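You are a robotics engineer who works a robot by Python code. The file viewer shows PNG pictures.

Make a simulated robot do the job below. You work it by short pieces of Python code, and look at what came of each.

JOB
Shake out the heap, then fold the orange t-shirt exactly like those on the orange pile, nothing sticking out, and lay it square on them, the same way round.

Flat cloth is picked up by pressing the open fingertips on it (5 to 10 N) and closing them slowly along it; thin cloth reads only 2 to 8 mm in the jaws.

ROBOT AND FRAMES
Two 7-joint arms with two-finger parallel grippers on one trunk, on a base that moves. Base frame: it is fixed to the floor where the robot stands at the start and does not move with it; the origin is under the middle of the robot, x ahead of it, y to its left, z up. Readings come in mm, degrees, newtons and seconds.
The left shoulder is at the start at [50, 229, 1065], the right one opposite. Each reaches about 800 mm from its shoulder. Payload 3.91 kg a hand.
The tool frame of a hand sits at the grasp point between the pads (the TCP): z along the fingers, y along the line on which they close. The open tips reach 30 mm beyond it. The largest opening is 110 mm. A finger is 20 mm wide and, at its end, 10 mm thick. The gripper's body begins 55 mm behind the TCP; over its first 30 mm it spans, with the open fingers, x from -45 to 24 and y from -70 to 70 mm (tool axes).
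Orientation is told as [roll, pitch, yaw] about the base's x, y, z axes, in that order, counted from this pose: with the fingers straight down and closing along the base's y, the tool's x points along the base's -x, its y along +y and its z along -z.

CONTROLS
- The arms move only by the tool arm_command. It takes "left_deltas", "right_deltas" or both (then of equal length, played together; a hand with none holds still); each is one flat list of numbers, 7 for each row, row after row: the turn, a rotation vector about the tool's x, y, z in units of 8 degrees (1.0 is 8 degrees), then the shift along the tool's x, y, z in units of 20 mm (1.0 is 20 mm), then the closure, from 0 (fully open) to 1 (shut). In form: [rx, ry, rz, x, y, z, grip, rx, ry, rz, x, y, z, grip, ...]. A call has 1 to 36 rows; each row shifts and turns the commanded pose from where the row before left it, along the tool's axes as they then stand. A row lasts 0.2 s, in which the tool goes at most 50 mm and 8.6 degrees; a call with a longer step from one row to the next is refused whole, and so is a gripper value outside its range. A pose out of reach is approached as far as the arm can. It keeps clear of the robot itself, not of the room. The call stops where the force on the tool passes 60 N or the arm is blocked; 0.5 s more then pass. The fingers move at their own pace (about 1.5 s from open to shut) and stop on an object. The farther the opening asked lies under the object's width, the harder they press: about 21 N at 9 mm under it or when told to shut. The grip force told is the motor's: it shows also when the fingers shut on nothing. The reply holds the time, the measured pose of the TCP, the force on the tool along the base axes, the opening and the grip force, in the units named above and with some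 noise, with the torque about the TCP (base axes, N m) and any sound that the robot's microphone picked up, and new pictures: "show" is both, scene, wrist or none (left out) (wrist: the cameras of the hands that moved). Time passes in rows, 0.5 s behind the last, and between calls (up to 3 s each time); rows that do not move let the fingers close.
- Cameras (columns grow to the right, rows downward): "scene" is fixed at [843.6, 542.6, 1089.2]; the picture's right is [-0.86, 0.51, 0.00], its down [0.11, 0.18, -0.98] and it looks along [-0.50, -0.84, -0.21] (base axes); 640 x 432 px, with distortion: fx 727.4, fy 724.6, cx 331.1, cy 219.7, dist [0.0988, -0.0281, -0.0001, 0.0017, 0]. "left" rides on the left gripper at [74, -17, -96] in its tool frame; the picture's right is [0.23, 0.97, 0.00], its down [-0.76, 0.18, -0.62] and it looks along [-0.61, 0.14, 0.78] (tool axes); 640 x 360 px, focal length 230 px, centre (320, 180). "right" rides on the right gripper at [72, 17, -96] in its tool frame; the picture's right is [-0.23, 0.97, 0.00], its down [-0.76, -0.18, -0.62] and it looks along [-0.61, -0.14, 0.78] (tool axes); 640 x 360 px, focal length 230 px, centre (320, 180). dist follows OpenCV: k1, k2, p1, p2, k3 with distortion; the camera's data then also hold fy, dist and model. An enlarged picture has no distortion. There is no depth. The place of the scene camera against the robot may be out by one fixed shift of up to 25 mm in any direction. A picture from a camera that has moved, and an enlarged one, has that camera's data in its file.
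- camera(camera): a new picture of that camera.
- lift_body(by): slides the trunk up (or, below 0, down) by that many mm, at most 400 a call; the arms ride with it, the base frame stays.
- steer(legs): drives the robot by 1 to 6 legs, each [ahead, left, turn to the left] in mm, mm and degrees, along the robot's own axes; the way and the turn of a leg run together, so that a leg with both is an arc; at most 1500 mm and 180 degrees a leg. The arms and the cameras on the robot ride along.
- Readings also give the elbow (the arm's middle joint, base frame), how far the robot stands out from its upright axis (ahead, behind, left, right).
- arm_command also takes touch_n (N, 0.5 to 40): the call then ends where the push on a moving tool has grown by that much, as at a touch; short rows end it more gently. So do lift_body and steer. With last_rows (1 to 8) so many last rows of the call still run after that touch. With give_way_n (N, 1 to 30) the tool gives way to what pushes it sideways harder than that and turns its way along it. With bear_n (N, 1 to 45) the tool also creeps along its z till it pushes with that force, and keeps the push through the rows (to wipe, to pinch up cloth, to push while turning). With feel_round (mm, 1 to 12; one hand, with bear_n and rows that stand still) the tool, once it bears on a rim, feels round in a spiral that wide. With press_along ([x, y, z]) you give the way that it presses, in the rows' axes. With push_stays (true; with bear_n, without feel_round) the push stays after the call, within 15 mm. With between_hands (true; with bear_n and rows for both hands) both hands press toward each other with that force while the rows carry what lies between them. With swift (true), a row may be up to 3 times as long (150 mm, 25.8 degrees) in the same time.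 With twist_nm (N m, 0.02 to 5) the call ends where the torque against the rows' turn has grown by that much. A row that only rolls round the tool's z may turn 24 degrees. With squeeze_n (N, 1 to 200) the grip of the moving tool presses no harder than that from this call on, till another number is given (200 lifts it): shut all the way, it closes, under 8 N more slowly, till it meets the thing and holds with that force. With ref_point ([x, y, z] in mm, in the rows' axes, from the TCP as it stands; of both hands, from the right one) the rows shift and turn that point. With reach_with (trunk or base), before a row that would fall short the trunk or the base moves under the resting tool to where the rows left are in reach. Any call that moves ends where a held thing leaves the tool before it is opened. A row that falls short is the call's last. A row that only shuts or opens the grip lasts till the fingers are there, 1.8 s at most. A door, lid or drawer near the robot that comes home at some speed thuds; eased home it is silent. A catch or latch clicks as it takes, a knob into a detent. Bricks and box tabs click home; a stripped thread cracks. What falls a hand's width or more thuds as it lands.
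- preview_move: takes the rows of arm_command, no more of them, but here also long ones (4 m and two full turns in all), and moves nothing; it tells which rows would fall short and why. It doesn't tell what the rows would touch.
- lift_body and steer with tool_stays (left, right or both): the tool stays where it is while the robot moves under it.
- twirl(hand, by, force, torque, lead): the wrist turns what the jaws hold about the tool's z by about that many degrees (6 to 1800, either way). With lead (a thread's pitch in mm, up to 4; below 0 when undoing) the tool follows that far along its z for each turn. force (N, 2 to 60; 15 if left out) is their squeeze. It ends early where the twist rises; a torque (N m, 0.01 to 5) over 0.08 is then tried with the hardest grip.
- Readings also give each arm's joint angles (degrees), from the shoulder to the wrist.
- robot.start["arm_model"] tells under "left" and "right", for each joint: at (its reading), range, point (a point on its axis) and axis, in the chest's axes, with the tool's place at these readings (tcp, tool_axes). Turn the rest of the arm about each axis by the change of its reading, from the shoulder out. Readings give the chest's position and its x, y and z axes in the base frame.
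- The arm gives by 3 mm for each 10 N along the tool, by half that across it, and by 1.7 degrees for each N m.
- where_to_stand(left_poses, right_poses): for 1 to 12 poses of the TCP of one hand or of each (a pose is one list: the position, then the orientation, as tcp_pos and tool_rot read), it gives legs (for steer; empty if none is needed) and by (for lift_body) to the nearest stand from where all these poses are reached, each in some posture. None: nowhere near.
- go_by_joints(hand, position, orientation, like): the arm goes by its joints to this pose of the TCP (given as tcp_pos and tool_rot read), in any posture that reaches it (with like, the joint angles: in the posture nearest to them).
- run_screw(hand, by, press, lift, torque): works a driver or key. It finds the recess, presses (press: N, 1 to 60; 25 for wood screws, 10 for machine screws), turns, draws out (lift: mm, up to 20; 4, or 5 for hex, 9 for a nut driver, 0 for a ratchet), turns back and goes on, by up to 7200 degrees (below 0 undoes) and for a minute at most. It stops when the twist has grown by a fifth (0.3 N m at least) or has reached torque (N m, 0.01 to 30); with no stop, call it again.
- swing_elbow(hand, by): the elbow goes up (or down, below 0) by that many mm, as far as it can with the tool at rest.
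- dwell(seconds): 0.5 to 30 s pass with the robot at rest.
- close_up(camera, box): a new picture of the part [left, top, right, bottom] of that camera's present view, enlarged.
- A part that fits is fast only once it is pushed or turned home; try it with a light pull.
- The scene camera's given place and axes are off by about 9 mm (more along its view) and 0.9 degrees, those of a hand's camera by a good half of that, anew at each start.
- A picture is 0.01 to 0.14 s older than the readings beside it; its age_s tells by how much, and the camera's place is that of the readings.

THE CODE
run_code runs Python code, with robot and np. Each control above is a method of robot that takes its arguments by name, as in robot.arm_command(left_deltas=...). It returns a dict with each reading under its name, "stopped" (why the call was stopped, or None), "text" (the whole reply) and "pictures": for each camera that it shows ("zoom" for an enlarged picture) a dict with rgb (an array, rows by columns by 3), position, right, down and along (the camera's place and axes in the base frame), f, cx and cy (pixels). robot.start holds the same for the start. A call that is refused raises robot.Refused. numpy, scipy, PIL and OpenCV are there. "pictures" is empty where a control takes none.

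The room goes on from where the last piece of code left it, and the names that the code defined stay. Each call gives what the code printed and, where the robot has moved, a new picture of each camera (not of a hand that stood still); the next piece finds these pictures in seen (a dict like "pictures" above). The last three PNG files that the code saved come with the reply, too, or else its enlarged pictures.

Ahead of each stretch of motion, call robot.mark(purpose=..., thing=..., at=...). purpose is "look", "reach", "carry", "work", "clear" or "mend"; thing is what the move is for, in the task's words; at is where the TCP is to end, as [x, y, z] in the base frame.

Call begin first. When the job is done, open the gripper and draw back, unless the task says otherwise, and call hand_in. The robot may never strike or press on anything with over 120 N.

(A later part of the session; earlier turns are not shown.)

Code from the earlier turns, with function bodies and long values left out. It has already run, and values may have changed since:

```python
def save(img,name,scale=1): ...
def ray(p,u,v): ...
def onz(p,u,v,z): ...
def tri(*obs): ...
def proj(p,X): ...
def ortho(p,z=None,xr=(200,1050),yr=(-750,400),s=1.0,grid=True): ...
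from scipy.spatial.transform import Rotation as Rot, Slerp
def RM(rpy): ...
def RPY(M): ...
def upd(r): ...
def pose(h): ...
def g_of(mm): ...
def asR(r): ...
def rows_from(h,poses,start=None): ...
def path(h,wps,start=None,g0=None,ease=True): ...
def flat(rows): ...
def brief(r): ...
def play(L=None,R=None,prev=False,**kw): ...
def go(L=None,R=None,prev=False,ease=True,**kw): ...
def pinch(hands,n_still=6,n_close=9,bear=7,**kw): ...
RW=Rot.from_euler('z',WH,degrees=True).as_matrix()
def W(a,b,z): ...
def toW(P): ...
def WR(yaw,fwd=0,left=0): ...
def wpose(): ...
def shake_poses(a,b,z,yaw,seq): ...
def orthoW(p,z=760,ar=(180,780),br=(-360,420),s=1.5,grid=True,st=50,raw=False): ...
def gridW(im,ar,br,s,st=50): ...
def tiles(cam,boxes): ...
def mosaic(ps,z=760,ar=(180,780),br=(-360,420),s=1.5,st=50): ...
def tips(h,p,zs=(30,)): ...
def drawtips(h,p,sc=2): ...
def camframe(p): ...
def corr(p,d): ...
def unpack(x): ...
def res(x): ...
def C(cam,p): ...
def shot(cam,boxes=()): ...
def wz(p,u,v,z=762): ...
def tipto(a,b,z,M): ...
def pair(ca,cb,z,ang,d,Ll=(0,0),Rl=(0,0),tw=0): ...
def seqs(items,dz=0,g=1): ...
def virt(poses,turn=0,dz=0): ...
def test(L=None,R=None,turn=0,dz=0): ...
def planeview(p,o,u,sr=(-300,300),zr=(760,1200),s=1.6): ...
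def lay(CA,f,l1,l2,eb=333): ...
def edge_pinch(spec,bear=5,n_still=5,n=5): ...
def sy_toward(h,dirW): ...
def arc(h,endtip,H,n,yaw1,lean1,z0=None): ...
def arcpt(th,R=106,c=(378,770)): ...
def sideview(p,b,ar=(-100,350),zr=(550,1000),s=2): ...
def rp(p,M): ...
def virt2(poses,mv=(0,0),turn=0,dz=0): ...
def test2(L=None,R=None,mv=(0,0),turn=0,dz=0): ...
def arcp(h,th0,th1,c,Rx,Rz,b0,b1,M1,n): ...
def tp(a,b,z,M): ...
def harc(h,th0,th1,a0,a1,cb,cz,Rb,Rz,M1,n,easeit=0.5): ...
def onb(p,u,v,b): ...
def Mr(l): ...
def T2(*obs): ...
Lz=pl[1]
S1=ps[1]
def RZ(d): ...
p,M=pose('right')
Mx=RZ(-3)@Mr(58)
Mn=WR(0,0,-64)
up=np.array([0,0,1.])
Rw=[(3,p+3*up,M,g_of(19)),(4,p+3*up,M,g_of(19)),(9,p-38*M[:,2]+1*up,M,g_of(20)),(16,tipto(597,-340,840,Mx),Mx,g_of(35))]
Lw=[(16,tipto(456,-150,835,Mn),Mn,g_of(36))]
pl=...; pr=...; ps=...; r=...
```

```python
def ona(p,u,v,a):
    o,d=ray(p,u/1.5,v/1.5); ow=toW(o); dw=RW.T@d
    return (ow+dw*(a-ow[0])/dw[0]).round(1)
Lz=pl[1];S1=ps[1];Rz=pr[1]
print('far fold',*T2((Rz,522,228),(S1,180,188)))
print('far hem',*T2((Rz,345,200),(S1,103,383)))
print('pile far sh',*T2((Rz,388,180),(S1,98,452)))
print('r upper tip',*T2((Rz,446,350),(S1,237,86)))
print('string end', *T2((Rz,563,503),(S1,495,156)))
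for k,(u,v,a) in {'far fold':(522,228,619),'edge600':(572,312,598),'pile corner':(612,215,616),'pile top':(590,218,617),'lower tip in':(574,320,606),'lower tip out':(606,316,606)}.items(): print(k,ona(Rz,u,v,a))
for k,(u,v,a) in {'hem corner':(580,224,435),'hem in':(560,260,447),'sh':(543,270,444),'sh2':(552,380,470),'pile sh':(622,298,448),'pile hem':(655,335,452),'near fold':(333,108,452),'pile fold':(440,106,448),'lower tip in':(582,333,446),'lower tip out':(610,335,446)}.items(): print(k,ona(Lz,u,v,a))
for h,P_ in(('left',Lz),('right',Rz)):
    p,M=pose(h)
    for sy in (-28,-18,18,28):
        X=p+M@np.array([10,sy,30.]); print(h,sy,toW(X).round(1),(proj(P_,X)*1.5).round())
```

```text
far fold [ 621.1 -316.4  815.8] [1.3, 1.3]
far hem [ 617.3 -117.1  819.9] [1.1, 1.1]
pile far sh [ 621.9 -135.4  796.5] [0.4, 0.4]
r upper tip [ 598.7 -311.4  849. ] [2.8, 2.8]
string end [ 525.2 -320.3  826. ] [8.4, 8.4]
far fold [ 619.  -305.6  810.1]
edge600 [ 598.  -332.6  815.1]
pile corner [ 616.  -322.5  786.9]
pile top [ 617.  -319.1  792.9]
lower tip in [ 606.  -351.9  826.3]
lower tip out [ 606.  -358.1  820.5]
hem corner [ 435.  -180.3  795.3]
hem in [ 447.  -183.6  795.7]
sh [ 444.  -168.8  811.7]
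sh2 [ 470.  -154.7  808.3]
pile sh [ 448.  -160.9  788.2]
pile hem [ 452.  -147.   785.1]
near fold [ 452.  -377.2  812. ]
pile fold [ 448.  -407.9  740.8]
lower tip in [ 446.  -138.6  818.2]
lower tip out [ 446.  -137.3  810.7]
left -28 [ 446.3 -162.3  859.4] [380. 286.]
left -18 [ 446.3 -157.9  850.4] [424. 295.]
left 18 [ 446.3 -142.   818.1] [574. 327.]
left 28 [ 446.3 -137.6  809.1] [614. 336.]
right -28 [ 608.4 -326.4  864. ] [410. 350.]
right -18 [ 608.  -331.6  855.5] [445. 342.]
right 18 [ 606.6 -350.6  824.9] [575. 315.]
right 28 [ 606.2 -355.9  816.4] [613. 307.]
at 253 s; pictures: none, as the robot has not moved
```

```python
Rw=[(5,tipto(598,-327,825,Mx),Mx,g_of(35))]
Lw=[(5,tipto(455,-173,821,Mn),Mn,g_of(37))]
robot.mark(purpose='mend',thing='far fold corner and near shoulder of the orange t-shirt',at=Rw[-1][1].round().tolist())
r=go(Lw,Rw); wpose()
r=upd(robot.arm_command(left_deltas=[0,0,0,0,0,0,g_of(37)]*4,right_deltas=[0,0,0,0,0,0,g_of(35)]*4,bear_n=2.5,press_along=[0,0.87,0.49])); brief(r); wpose()
for h in('left','right'):
    p,M=pose(h); print(h,[toW(p+M@np.array([0,sy,30.])).round(1).tolist() for sy in(-18,18,27)])
pl=shot('left',[[180,0,460,210]]); ps=shot('scene',[[10,225,210,360]]); pr=shot('right',[[200,40,440,220]])
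save(pl[1]['rgb'],'l.png',1.5); save(ps[1]['rgb'],'s.png',1.5); save(pr[1]['rgb'],'r.png',1.5)
```

```text
t=254.0 stopped=None
 left [558.7, -324.2, 834.3] [-63.7, -0.1, -16.0] F[0.3, 1.1, 0.9] open 37.1 gf 0.0 q[61, 9, -82, 88, -87, 33, -126]
 right [637.4, -563.0, 843.0] [-57.9, -0.2, 160.3] F[-0.2, -3.0, 4.9] open 34.3 gf 0.1 q[70, 61, -80, 48, -34, 87, -12]
left joints allow a turn about the tool's z of: [40.0, -360.0] |right joints allow a turn about the tool's z of: [190.0, -160.0] |stops so far: 2
left [ 454.7 -146.5  834.3] z-axis [ 0.   -0.9  -0.44] yaw 0.0
right [ 596.2 -354.4  843. ] z-axis [ 0.05  0.85 -0.53] yaw 176.3
t=255.1 stopped=None
 left [559.6, -324.1, 832.7] [-63.8, -0.1, -15.9] F[-0.1, 1.0, 1.0] open 37.1 gf 0.0 q[61, 9, -82, 88, -87, 33, -126]
 right [638.0, -561.9, 843.1] [-57.9, -0.4, 160.4] F[-0.7, -0.8, 2.5] open 34.7 gf 0.1 q[70, 61, -80, 48, -34, 87, -12]
left joints allow a turn about the tool's z of: [40.0, -360.0] |right joints allow a turn about the tool's z of: [190.0, -160.0] |stops so far: 2
left [ 455.5 -146.2  832.7] z-axis [ 0.   -0.9  -0.44] yaw 0.1
right [ 596.5 -353.2  843.1] z-axis [ 0.05  0.85 -0.53] yaw 176.4
left [[455.6, -181.1, 835.6], [455.6, -165.2, 803.3], [455.6, -161.2, 795.2]]
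right [[598.6, -318.3, 842.4], [597.2, -337.3, 811.9], [596.9, -342.1, 804.3]]
at 255 s; pictures: scene, right, left, l.png, s.png, r.png
```

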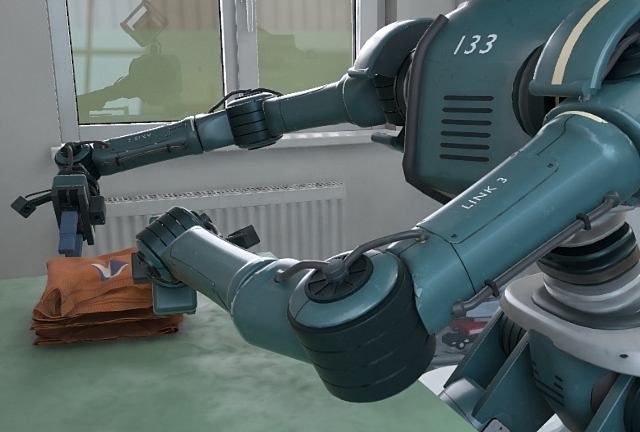

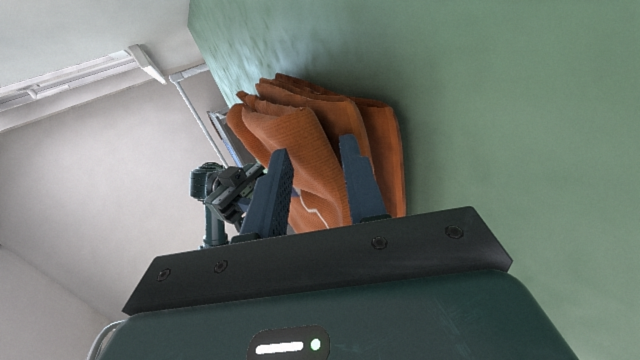

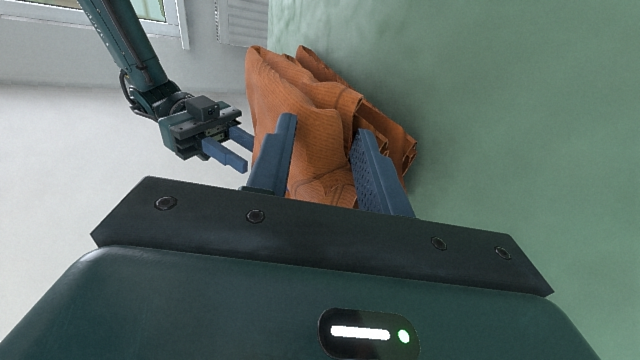

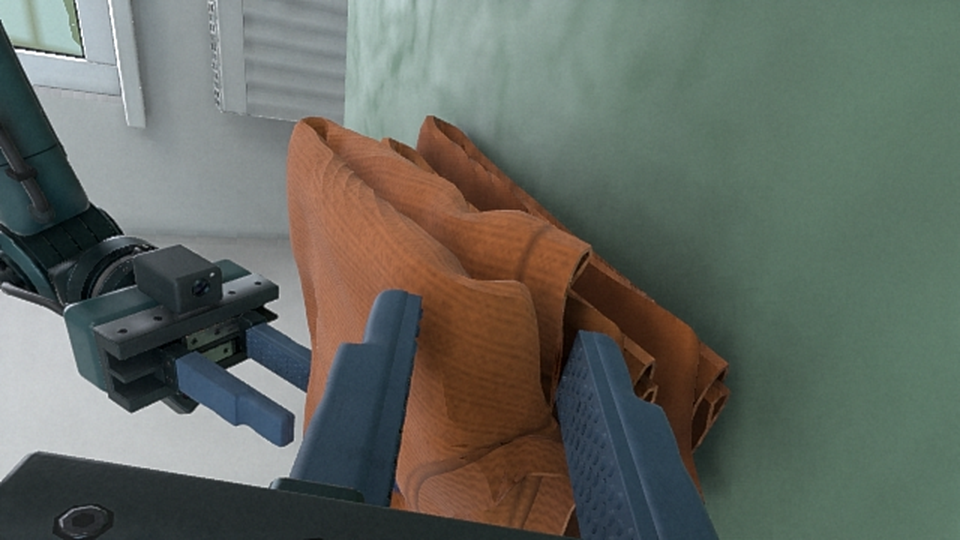

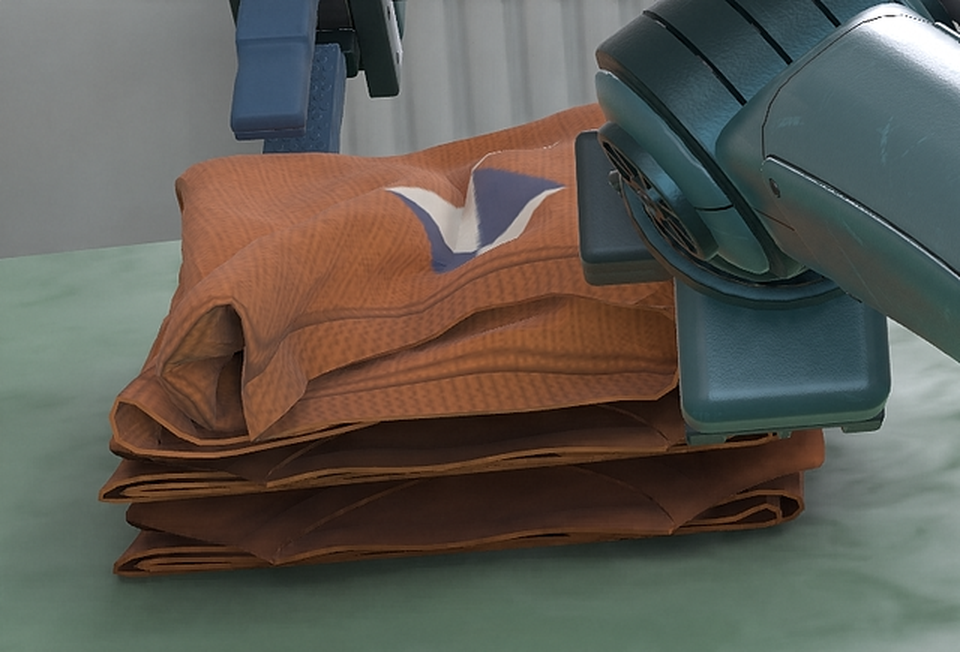

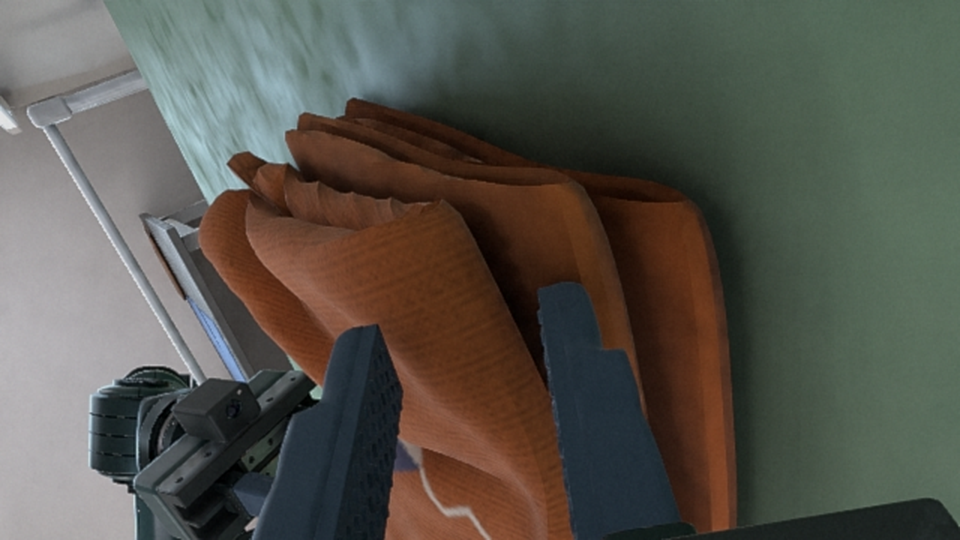

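```python
S0=S1
S1=ps[1]
a=S0['rgb'].astype(float).mean(2); b=S1['rgb'].astype(float).mean(2)
save(np.dstack([a,b,b]).clip(0,255)*1.4 .__float__() if False else np.clip(np.dstack([a,b,b])*1.6,0,255),'d.png',1.5)
Rz=pr[1]; Lz=pl[1]
print('pile far sh',*T2((Rz,288,135),(S1,110,450)))
print('far fold',*T2((Rz,441,202),(S1,177,183)))
print('far hem',*T2((Rz,232,158),(S1,115,400)))
pl2=shot('left',[[310,70,440,220]]); save(pl2[1]['rgb'],'l.png',1.5)
ps2=shot('scene',[[20,280,120,350]]); save(ps2[1]['rgb'],'s.png',1.5)
```

```text
pile far sh [ 619.2 -135.1  796.8] [0.6, 0.6]
far fold [ 621.6 -313.6  818. ] [1.6, 1.6]
far hem [ 614.1 -108.5  818. ] [1.5, 1.5]
at 255 s; pictures: d.png, l.png, s.png
```

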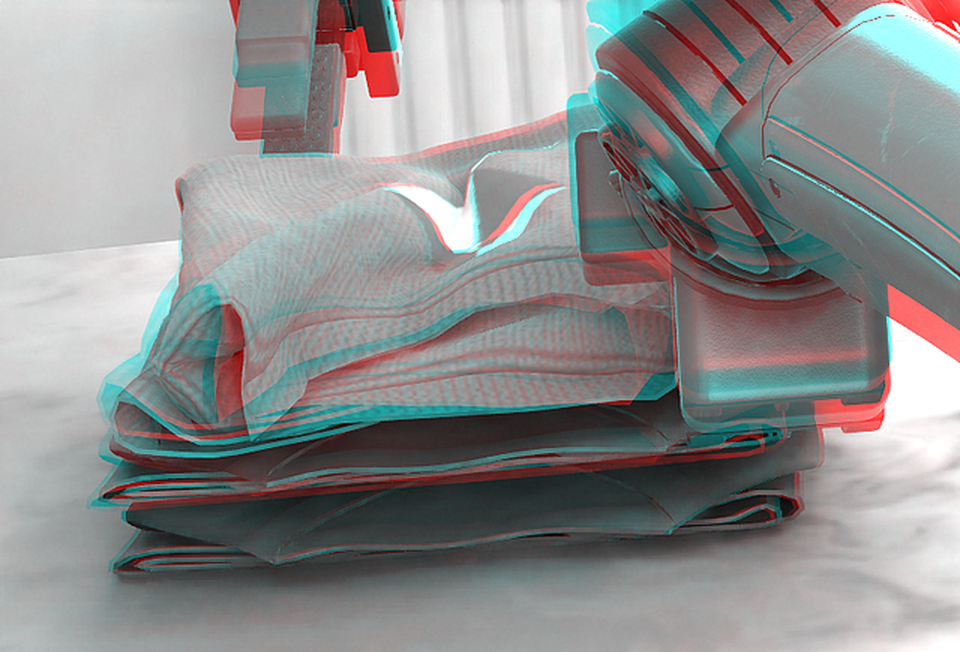

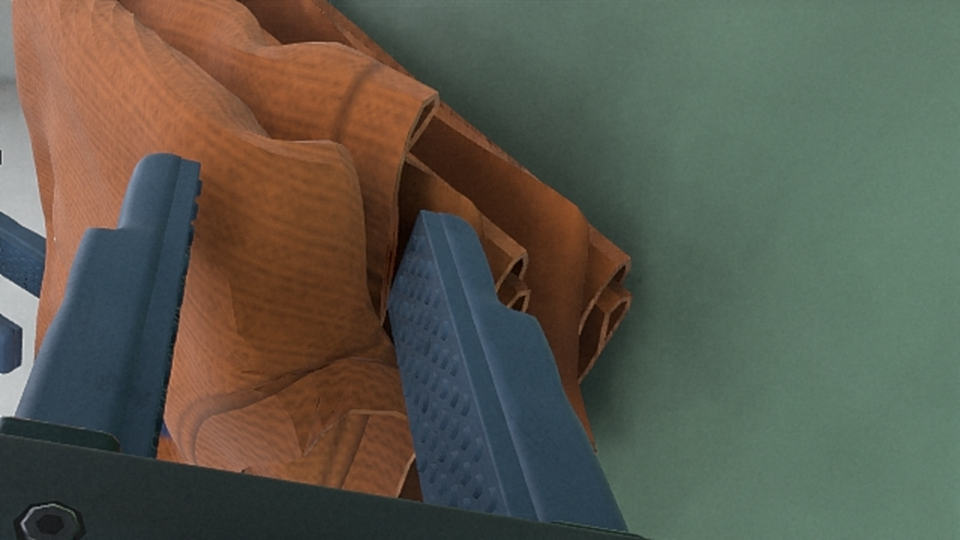

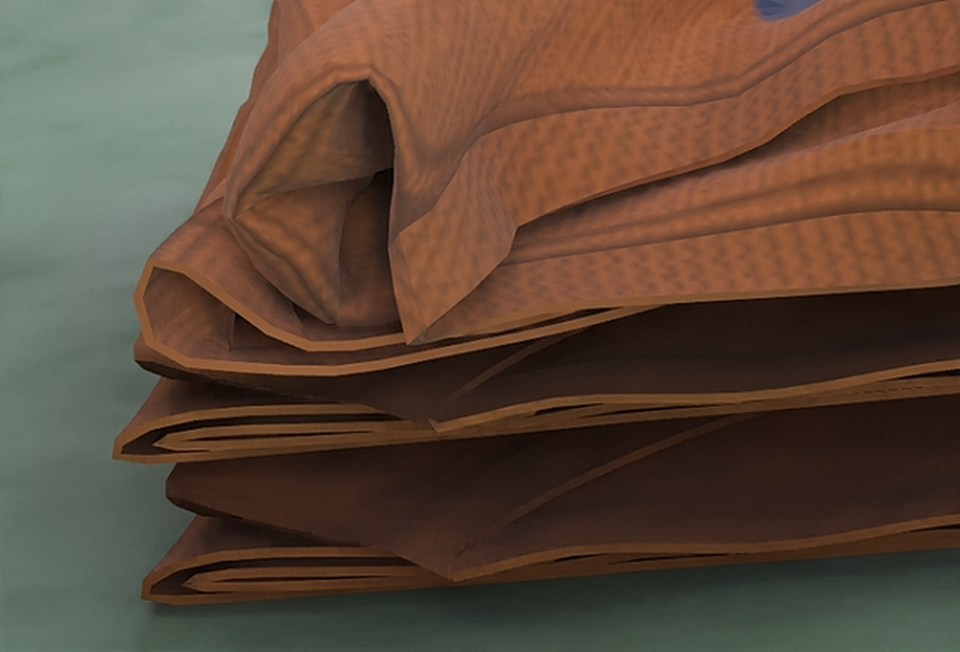

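```python
Z=pl2[1]
o,d=ray(Z,320,180); print(toW(o))
for k,(u,v,aa) in {'hem corner top':(433,92,(428,433,438)),'hem corner low':(438,108,(430,435,440)),'hem in':(405,160,(440,447,454)),'hem mid':(393,250,(455,460,466)),'hem far':(385,320,(466,475,485)),'sh':(345,145,(436,441,446)),'sh2':(368,290,(455,460,466)),'seam':(385,355,(466,472,480)),'pile sh':(480,215,(442,445,448)),'pile edge':(410,160,(442,445,448)),'lower in':(421,211,(445.6,)),'lower in far':(390,297,(465.6,)),'lower out':(468,218,(445.6,))}.items(): print(k,[ona(Z,u,v,a).tolist() for a in aa])
```

```text
[389.3001216  -64.05084299 891.62297457]
hem corner top [[428.0, -169.3, 803.7], [433.0, -182.9, 792.3], [438.0, -196.5, 780.9]]
hem corner low [[430.0, -167.9, 802.7], [435.0, -180.7, 791.8], [440.0, -193.5, 780.9]]
hem in [[440.0, -170.2, 804.0], [447.0, -184.8, 791.9], [454.0, -199.5, 779.8]]
hem mid [[455.0, -166.1, 803.6], [460.0, -173.9, 796.9], [466.0, -183.2, 788.8]]
hem far [[466.0, -160.4, 804.8], [475.0, -171.8, 794.7], [485.0, -184.3, 783.3]]
sh [[436.0, -166.7, 819.2], [441.0, -177.7, 811.5], [446.0, -188.7, 803.7]]
sh2 [[455.0, -154.7, 815.6], [460.0, -161.6, 809.8], [466.0, -169.9, 802.9]]
seam [[466.0, -151.0, 810.7], [472.0, -157.8, 804.3], [480.0, -166.9, 795.9]]
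pile sh [[442.0, -154.9, 798.1], [445.0, -160.1, 792.8], [448.0, -165.3, 787.5]]
pile edge [[442.0, -174.4, 799.5], [445.0, -180.7, 794.2], [448.0, -186.9, 789.0]]
lower in [[445.6, -162.9, 803.2]]
lower in far [[465.6, -166.6, 800.0]]
lower out [[445.6, -160.2, 795.1]]
at 255 s; pictures: none, as the robot has not moved
```

```python
def tipw(h):
    p,M=pose(h); return toW(p+30*M[:,2])
tr=tipw('right'); tl=tipw('left'); print(tr,tl)
Rw=[(2,tipto(tr[0],tr[1],tr[2]+3,Mx),Mx,g_of(35)),(7,tipto(598,-304,tr[2]+3,Mx),Mx,g_of(35))]
Lw=[(7,tipto(451,tl[1]+1,tl[2]-0.5,Mn),Mn,g_of(37))]
r=go(Lw,Rw); wpose()
r=go([(4,tipto(451,tl[1]+1,tl[2]-8,Mn),Mn,g_of(37))],None,ease=False,touch_n=1.2); wpose()
for h in('left','right'):
    p,M=pose(h); print(h,[toW(p+M@np.array([0,sy,30.])).round(1).tolist() for sy in(-18,18,27)])
pl2=shot('left',[[310,70,440,220]]); ps=shot('scene',[[10,225,210,360]]); pr=shot('right',[[200,40,440,220]])
save(pl2[1]['rgb'],'l.png',1.5); save(ps[1]['rgb'],'s.png',1.5); save(pr[1]['rgb'],'r.png',1.5)
```

```text
[ 597.93889229 -327.80588935  827.15843111] [ 455.61484815 -173.11599436  819.45484459]
t=256.9 stopped=None
 left [555.7, -321.6, 833.1] [-64.4, 0.1, -16.0] F[0.3, 1.8, 3.9] open 36.6 gf 0.1 q[61, 10, -82, 89, -87, 33, -126]
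 right [645.1, -538.0, 844.9] [-58.1, -0.5, 160.7] F[-0.1, -0.4, 0.0] open 35.0 gf 0.0 q[69, 62, -80, 54, -34, 83, -10]
left joints allow a turn about the tool's z of: [40.0, -360.0] |right joints allow a turn about the tool's z of: [190.0, -170.0] |stops so far: 2
left [ 451.1 -144.9  833.1] z-axis [-0.   -0.9  -0.43] yaw -0.0
right [ 596.7 -328.2  844.9] z-axis [ 0.04  0.85 -0.53] yaw 176.7
t=257.9 stopped=stopped in row 2 (left hand): the force on the tool changed by as much as was asked; the commanded pose now lies on the row's line, as far along as the tool got
 left [555.6, -321.7, 833.6] [-64.3, 0.1, -15.9] F[0.6, 0.9, 2.4] open 36.7 gf 0.0 q[61, 10, -82, 90, -87, 33, -126]
 right [644.9, -538.5, 845.0] [-58.1, -0.5, 160.7] F[-0.2, -0.4, 0.7] open 34.9 gf 0.0 q[69, 62, -80, 54, -34, 83, -10]
left joints allow a turn about the tool's z of: [40.0, -360.0] |stops so far: 2 |stopped in row 2 (left hand): the force on the tool changed by as much as was asked; the commanded pose now lies on the row's line, as far along as the tool got
left [ 451.  -145.   833.6] z-axis [ 0.   -0.9  -0.43] yaw 0.1
right [ 596.6 -328.8  845. ] z-axis [ 0.04  0.85 -0.53] yaw 176.7
left [[451.1, -179.8, 836.8], [451.0, -164.2, 804.4], [451.0, -160.3, 796.3]]
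right [[598.6, -293.9, 844.4], [597.3, -312.8, 813.9], [596.9, -317.6, 806.2]]
at 258 s; pictures: scene, right, left, l.png, s.png, r.png
```

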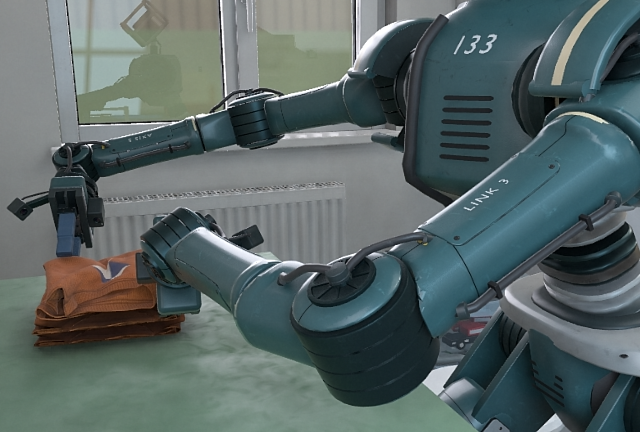

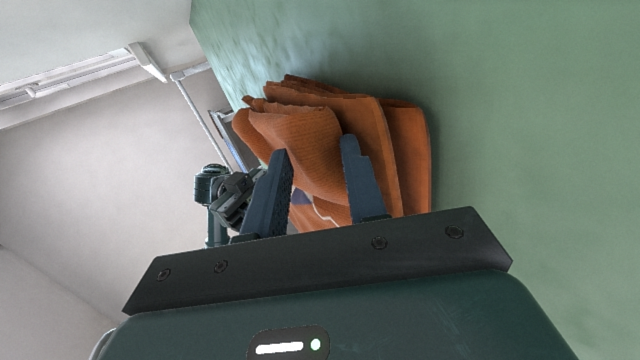

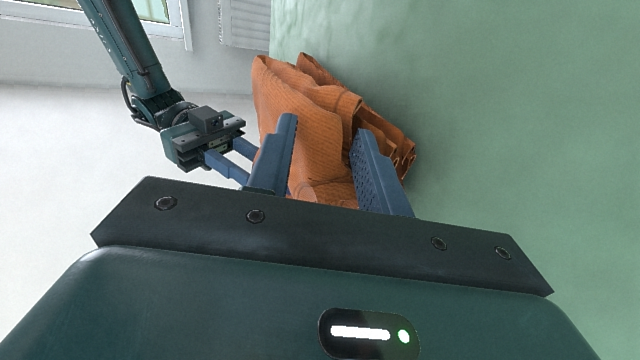

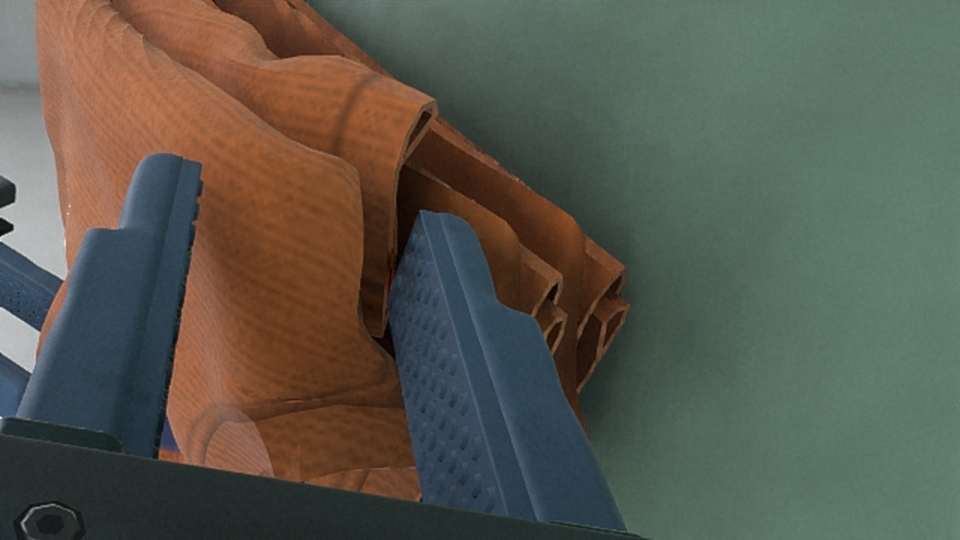

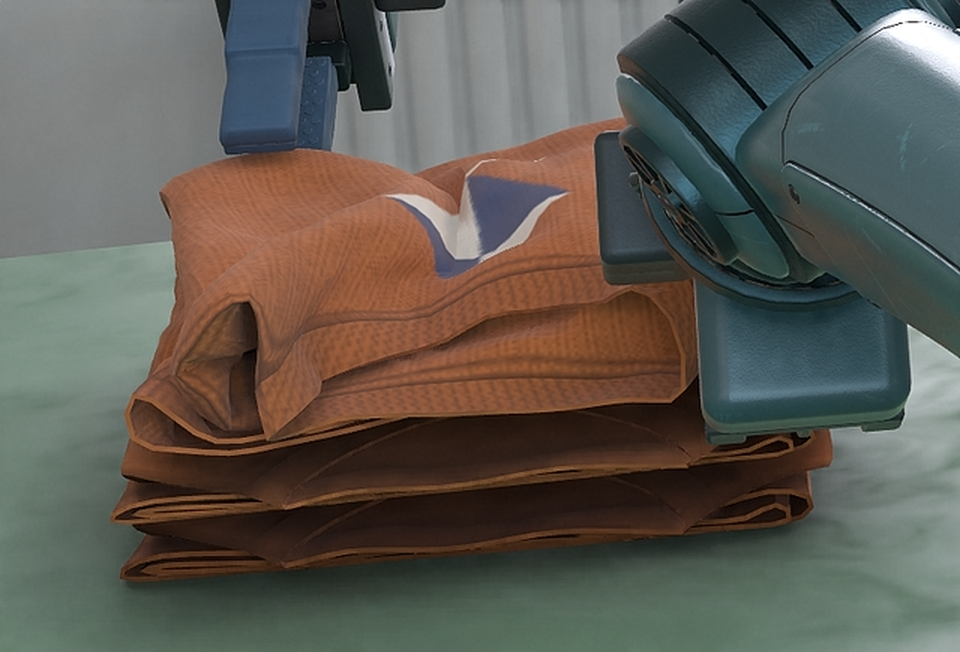

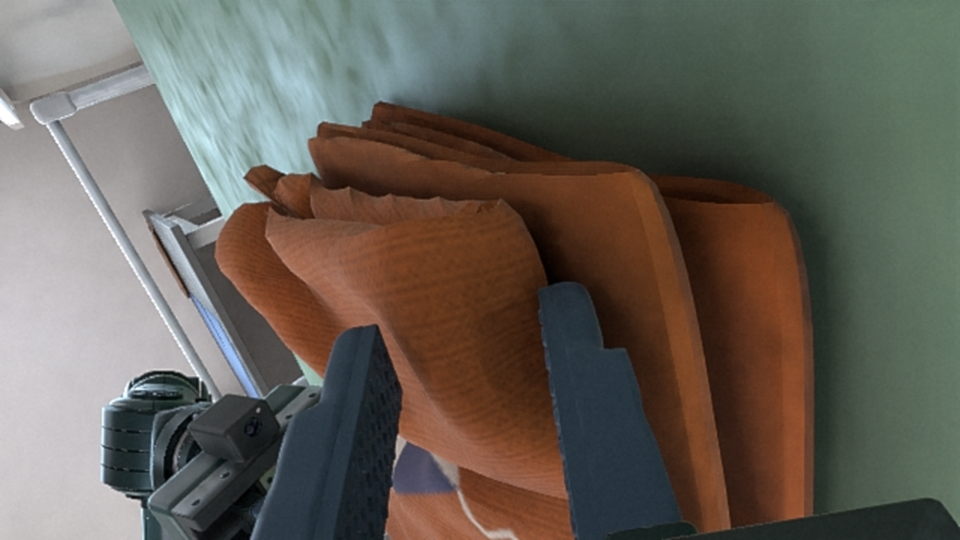

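```python
p,M=pose('right'); tl=tipw('left')
pe=p+13*M[:,1]+4*up
Rw=[(6,pe,M,g_of(9)),(8,pe,M,1),(12,pe,M,1)]
Lw=[(2,tipto(450,-171,tl[2]+4,Mn),Mn,g_of(37)),(7,tipto(429,-170,tl[2]+2,Mn),Mn,g_of(40)),(12,tipto(429,-172,805,Mn),Mn,g_of(42))]
robot.mark(purpose='mend',thing='far fold corner and near hem corner of the orange t-shirt',at=Lw[-1][1].round().tolist())
r=go(Lw,Rw); wpose()
for h in('left','right'):
    p,M=pose(h); print(h,[toW(p+M@np.array([0,sy,30.])).round(1).tolist() for sy in(-21,21,30)])
pl2=shot('left',[[270,50,430,200]]); ps=shot('scene',[[10,225,210,360]]); pr=shot('right',[[200,40,440,220]])
save(pl2[1]['rgb'],'l.png',1.5); save(ps[1]['rgb'],'s.png',1.5); save(pr[1]['rgb'],'r.png',1.5)
```

```text
t=260.5 stopped=None
 left [534.3, -312.3, 829.1] [-64.8, -0.4, -16.2] F[-0.2, 11.6, 23.5] open 37.7 gf 0.0 q[60, 12, -84, 94, -92, 30, -121]
 right [642.1, -543.8, 839.2] [-58.2, -0.3, 160.7] F[0.4, -0.5, 1.4] open 7.1 gf 8.8 q[68, 61, -80, 52, -34, 84, -11]
left joints allow a turn about the tool's z of: [50.0, -300.0] |right joints allow a turn about the tool's z of: [190.0, -170.0] |stops so far: 2
left [ 428.  -141.8  829.1] z-axis [-0.   -0.9  -0.43] yaw -0.2
right [ 595.4 -334.6  839.2] z-axis [ 0.05  0.85 -0.53] yaw 176.7
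left [[427.8, -177.9, 835.3], [428.1, -160.0, 797.3], [428.2, -156.2, 789.2]]
right [[597.5, -298.1, 841.2], [596.1, -320.2, 805.5], [595.7, -325.0, 797.9]]
at 261 s; pictures: scene, right, left, l.png, s.png, r.png
```

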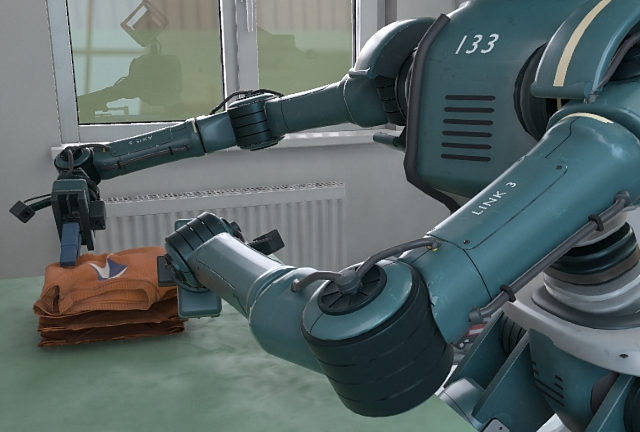

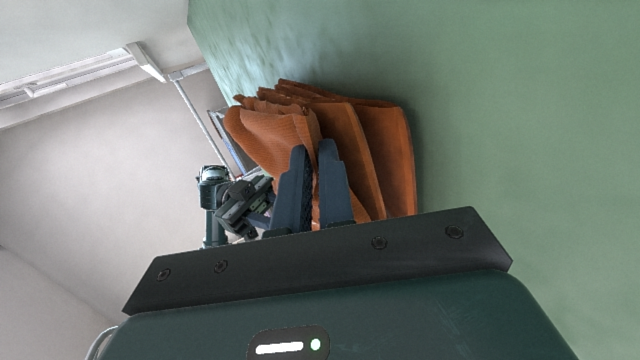

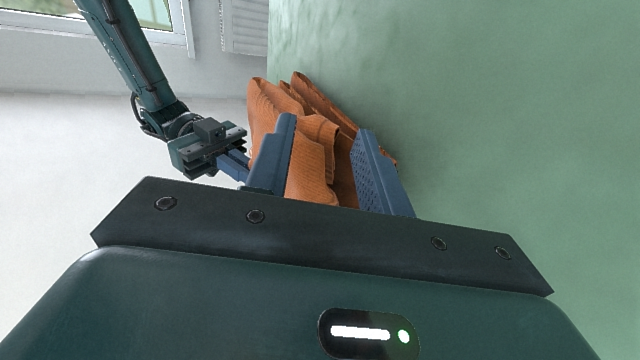

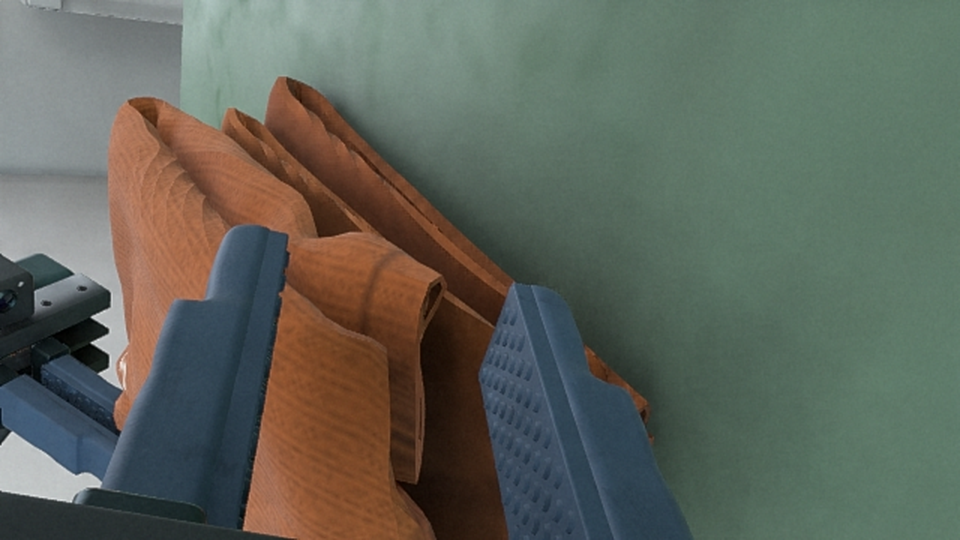

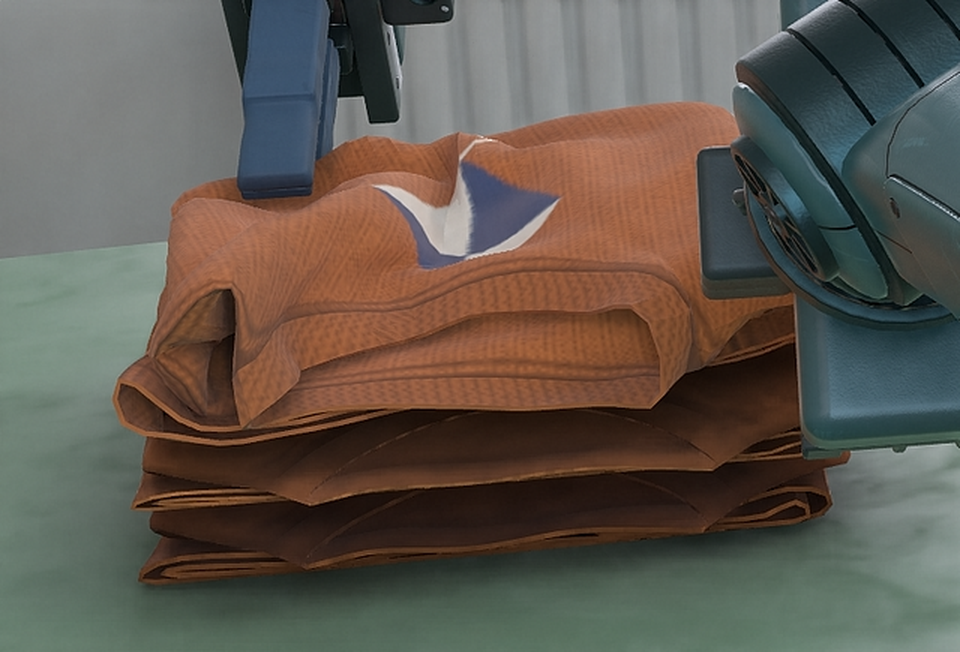

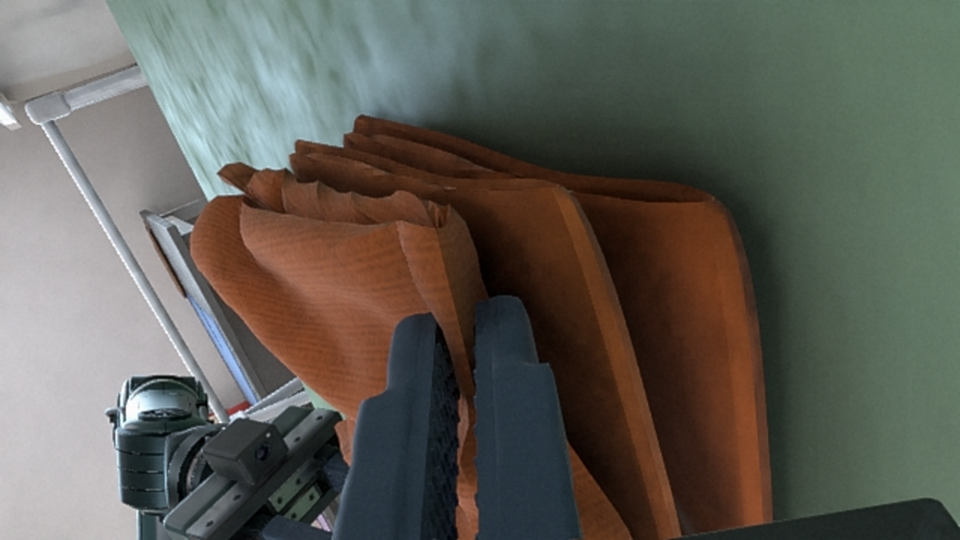

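```python
tl=tipw('left'); print(tl)
Lw=[(5,tipto(429,-171,838,Mn),Mn,g_of(42))]
robot.mark(purpose='mend',thing='left finger off the orange pile',at=Lw[-1][1].round().tolist())
r=go(Lw,None); wpose()
pl2=shot('left',[[240,20,430,200]]); ps=shot('scene',[[10,225,210,360]]); pr=shot('right',[[200,40,440,220]])
save(pl2[1]['rgb'],'l.png',1.5); save(ps[1]['rgb'],'s.png',1.5); save(pr[1]['rgb'],'r.png',1.5)
```

```text
[ 427.96672965 -168.97401918  816.32693253]
t=262.0 stopped=None
 left [535.1, -318.6, 840.6] [-62.8, 0.3, -16.1] F[0.3, 0.8, 0.8] open 41.7 gf 0.0 q[63, 11, -84, 94, -93, 32, -116]
 right [642.7, -545.1, 838.4] [-58.2, -0.4, 160.7] F[0.0, -0.6, 0.7] open 7.0 gf 8.8 q[69, 61, -80, 52, -34, 84, -11]
left joints allow a turn about the tool's z of: [50.0, -300.0] |stops so far: 2
left [ 430.5 -147.7  840.6] z-axis [-0.   -0.89 -0.46] yaw -0.1
right [ 596.3 -335.7  838.4] z-axis [ 0.05  0.85 -0.53] yaw 176.7
at 262 s; pictures: scene, left, l.png, s.png, r.png
```

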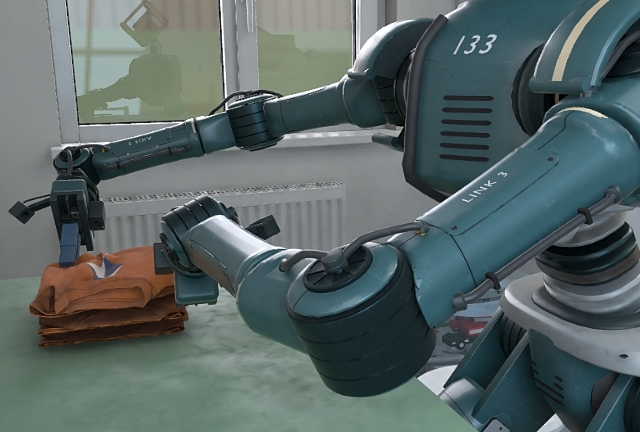

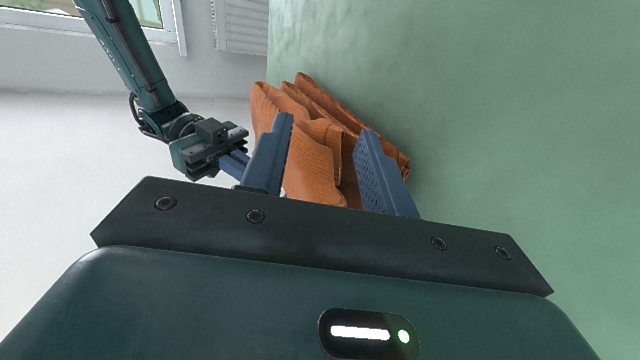

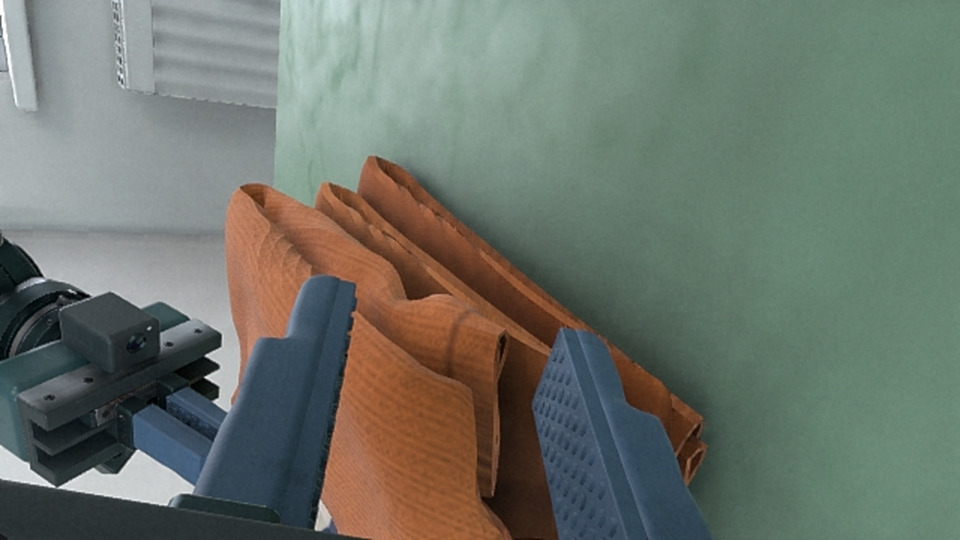

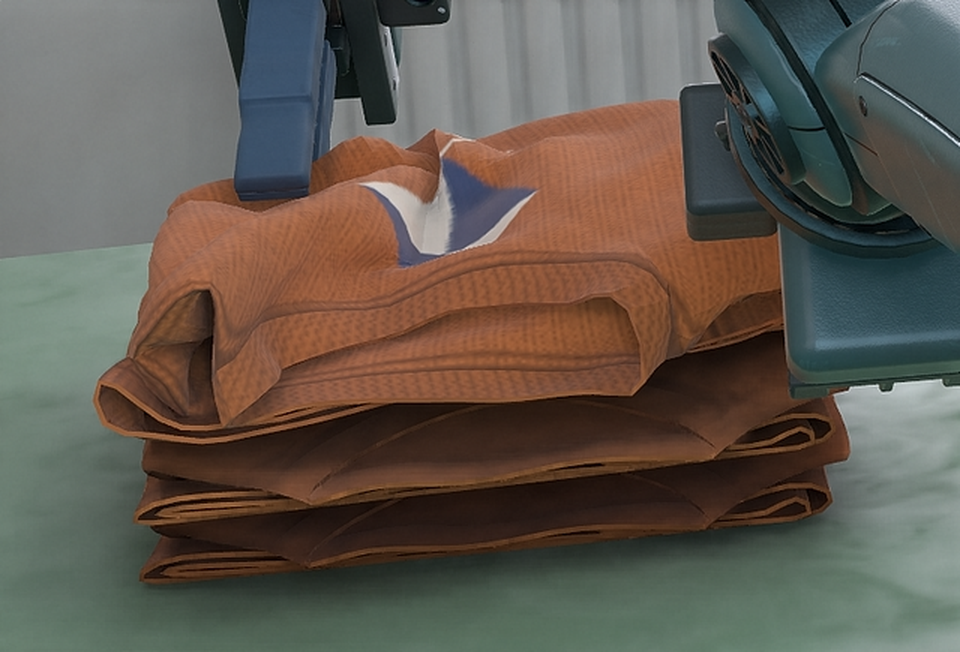

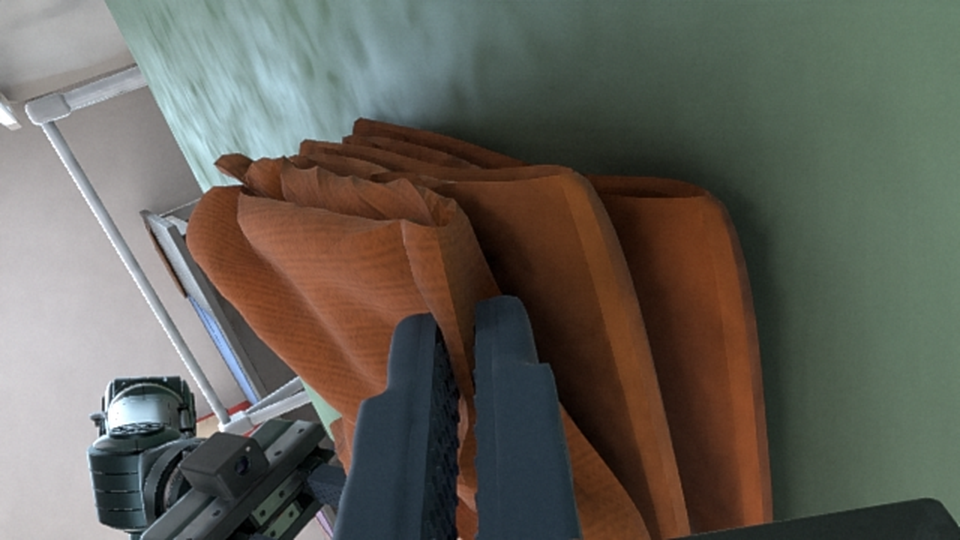

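```python
S1=ps[1]
def fit(pairs):
    A=np.array([wz(S1,u0/1.5,v0/1.5,z)[:2] for (u0,v0),(u1,v1),z in pairs]); B=np.array([wz(S1,u1/1.5,v1/1.5,z)[:2] for (u0,v0),(u1,v1),z in pairs])
    ca,cb=A.mean(0),B.mean(0); H=(A-ca).T@(B-cb); th=np.arctan2(H[0,1]-H[1,0],H[0,0]+H[1,1])
    R2=np.array([[np.cos(th),-np.sin(th)],[np.sin(th),np.cos(th)]]); t=cb-R2@ca
    print(np.c_[A,B].round(1)); print('turn',np.degrees(th).round(1),'res',np.linalg.norm((A@R2.T+t)-B,axis=1).round(1),'centre',(R2@[535,-245]+t).round(1))
    return R2,t
top=fit([((87,503),(135,520),777),((252,490),(310,501),783),((662,458),(716,459),783),((788,430),(835,425),781),((98,452),(143,468),788)])
low=fit([((108,570),(138,578),759),((270,563),(308,567),765),((668,532),(708,528),765),((798,508),(832,500),763),((818,465),(848,457),770)])
PILE=np.array([[624,-158],[583,-131],[483,-130],[448,-156],[448,-342],[533,-349],[619,-342]],float)
for nm,(R2,t) in (('top',top),('low',low)): print(nm,(PILE@R2.T+t).round().tolist())
Rz=pr[1]
print('far hem',*T2((Rz,218,163),(S1,97,395)),'pile far sh',*T2((Rz,289,162),(S1,143,468)))
print('pile fold corner',[wz(Rz,572/1.5,170/1.5,z).tolist() for z in(792,796,800)])
```

```text
[[ 628.1 -154.   614.7 -137.9]
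 [ 586.3 -135.7  571.5 -123.6]
 [ 485.8 -133.   472.3 -128.6]
 [ 452.9 -152.5  440.6 -153.3]
 [ 625.4 -161.   612.8 -145.3]]
turn 5.2 res [0.4 0.3 1.5 1.  0.3] centre [ 530.6 -237. ]
[[ 624.4 -152.7  616.3 -144.9]
 [ 582.9 -130.8  573.4 -125.4]
 [ 485.3 -126.8  475.3 -127. ]
 [ 451.7 -141.3  442.7 -145. ]
 [ 445.5 -153.8  437.3 -158.1]]
turn 3.8 res [0.4 0.3 1.  0.4 0.6] centre [ 532.9 -242.6]
top [[611.0, -142.0], [568.0, -119.0], [468.0, -127.0], [436.0, -156.0], [453.0, -341.0], [538.0, -341.0], [623.0, -326.0]]
low [[616.0, -150.0], [573.0, -126.0], [473.0, -131.0], [440.0, -160.0], [452.0, -345.0], [538.0, -347.0], [623.0, -334.0]]
far hem [615.7 -99.9 822.4] [0.5, 0.5] pile far sh [ 608.8 -117.7  797.3] [0.0, 0.0]
pile fold corner [[624.2, -316.0, 792.0], [626.3, -321.7, 796.0], [628.5, -327.4, 800.0]]
at 262 s; pictures: none, as the robot has not moved
```

```python
p,M=pose('right')
def edgeto(a,b,z,M,o): return W(a,b,z)-M@np.array([0,o/2+9,30.])
Lw=[(3,edgeto(436,-162,828,Mn,42),Mn,g_of(42)),(8,edgeto(466,-200,838,Mn,42),Mn,g_of(42)),(12,edgeto(467,-205,820,Mn,42),Mn,g_of(42))]
Rw=[(4,p+3*up,M,1),(12,p+3*up,M,1)]
r=go(Lw,Rw,prev=True)
if 'every row is in reach' in r['text']:
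    robot.mark(purpose='mend',thing='near side of the orange t-shirt',at=edgeto(467,-205,810,Mn,42).round().tolist())
    r=go(Lw,Rw)
    r=go([(10,edgeto(467,-205,805,Mn,42),Mn,g_of(42))],None,ease=False,touch_n=1.5); wpose()
    p,M=pose('left'); print(toW(p+M@np.array([0,30,30.])).round(1))
    pl2=shot('left',[[240,20,430,200]]); ps=shot('scene',[[10,225,210,360]]); pr=shot('right',[[200,40,440,220]])
    save(pl2[1]['rgb'],'l.png',1.5); save(ps[1]['rgb'],'s.png',1.5); save(pr[1]['rgb'],'r.png',1.5)
```

```text
left_deltas 12 max step 13.6 0.4
right_deltas 12 max step 1.0 0.0
every row is in reach
t=264.7 stopped=None
 left [557.5, -370.0, 859.8] [-64.2, 0.1, -16.1] F[0.0, 0.6, 1.2] open 41.5 gf 0.0 q[64, 1, -80, 81, -87, 35, -124]
 right [643.0, -545.0, 840.4] [-58.2, -0.4, 160.7] F[0.1, -0.3, -0.1] open 7.0 gf 8.8 q[69, 61, -80, 52, -34, 84, -11]
left joints allow a turn about the tool's z of: [40.0, -360.0] |right joints allow a turn about the tool's z of: [190.0, -170.0] |stops so far: 2
t=266.7 stopped=stopped in row 7 (left hand): the force on the tool changed by as much as was asked; the commanded pose now lies on the row's line, as far along as the tool got
 left [557.9, -370.4, 852.3] [-64.2, 0.1, -16.1] F[0.1, 0.8, 2.8] open 41.1 gf 0.0 q[63, 1, -81, 80, -86, 35, -126]
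 right [643.0, -545.0, 840.4] [-58.2, -0.4, 160.7] F[0.0, -0.3, -0.1] open 7.0 gf 8.4 q[69, 61, -80, 52, -34, 84, -11]
left joints allow a turn about the tool's z of: [40.0, -360.0] |stops so far: 2 |stopped in row 7 (left hand): the force on the tool changed by as much as was asked; the commanded pose now lies on the row's line, as far along as the tool got
left [ 466.7 -191.2  852.3] z-axis [-0.   -0.9  -0.44] yaw -0.1
right [ 596.6 -335.6  840.4] z-axis [ 0.05  0.85 -0.53] yaw 176.7
[ 466.6 -205.1  812.2]
at 267 s; pictures: scene, left, l.png, s.png, r.png
```

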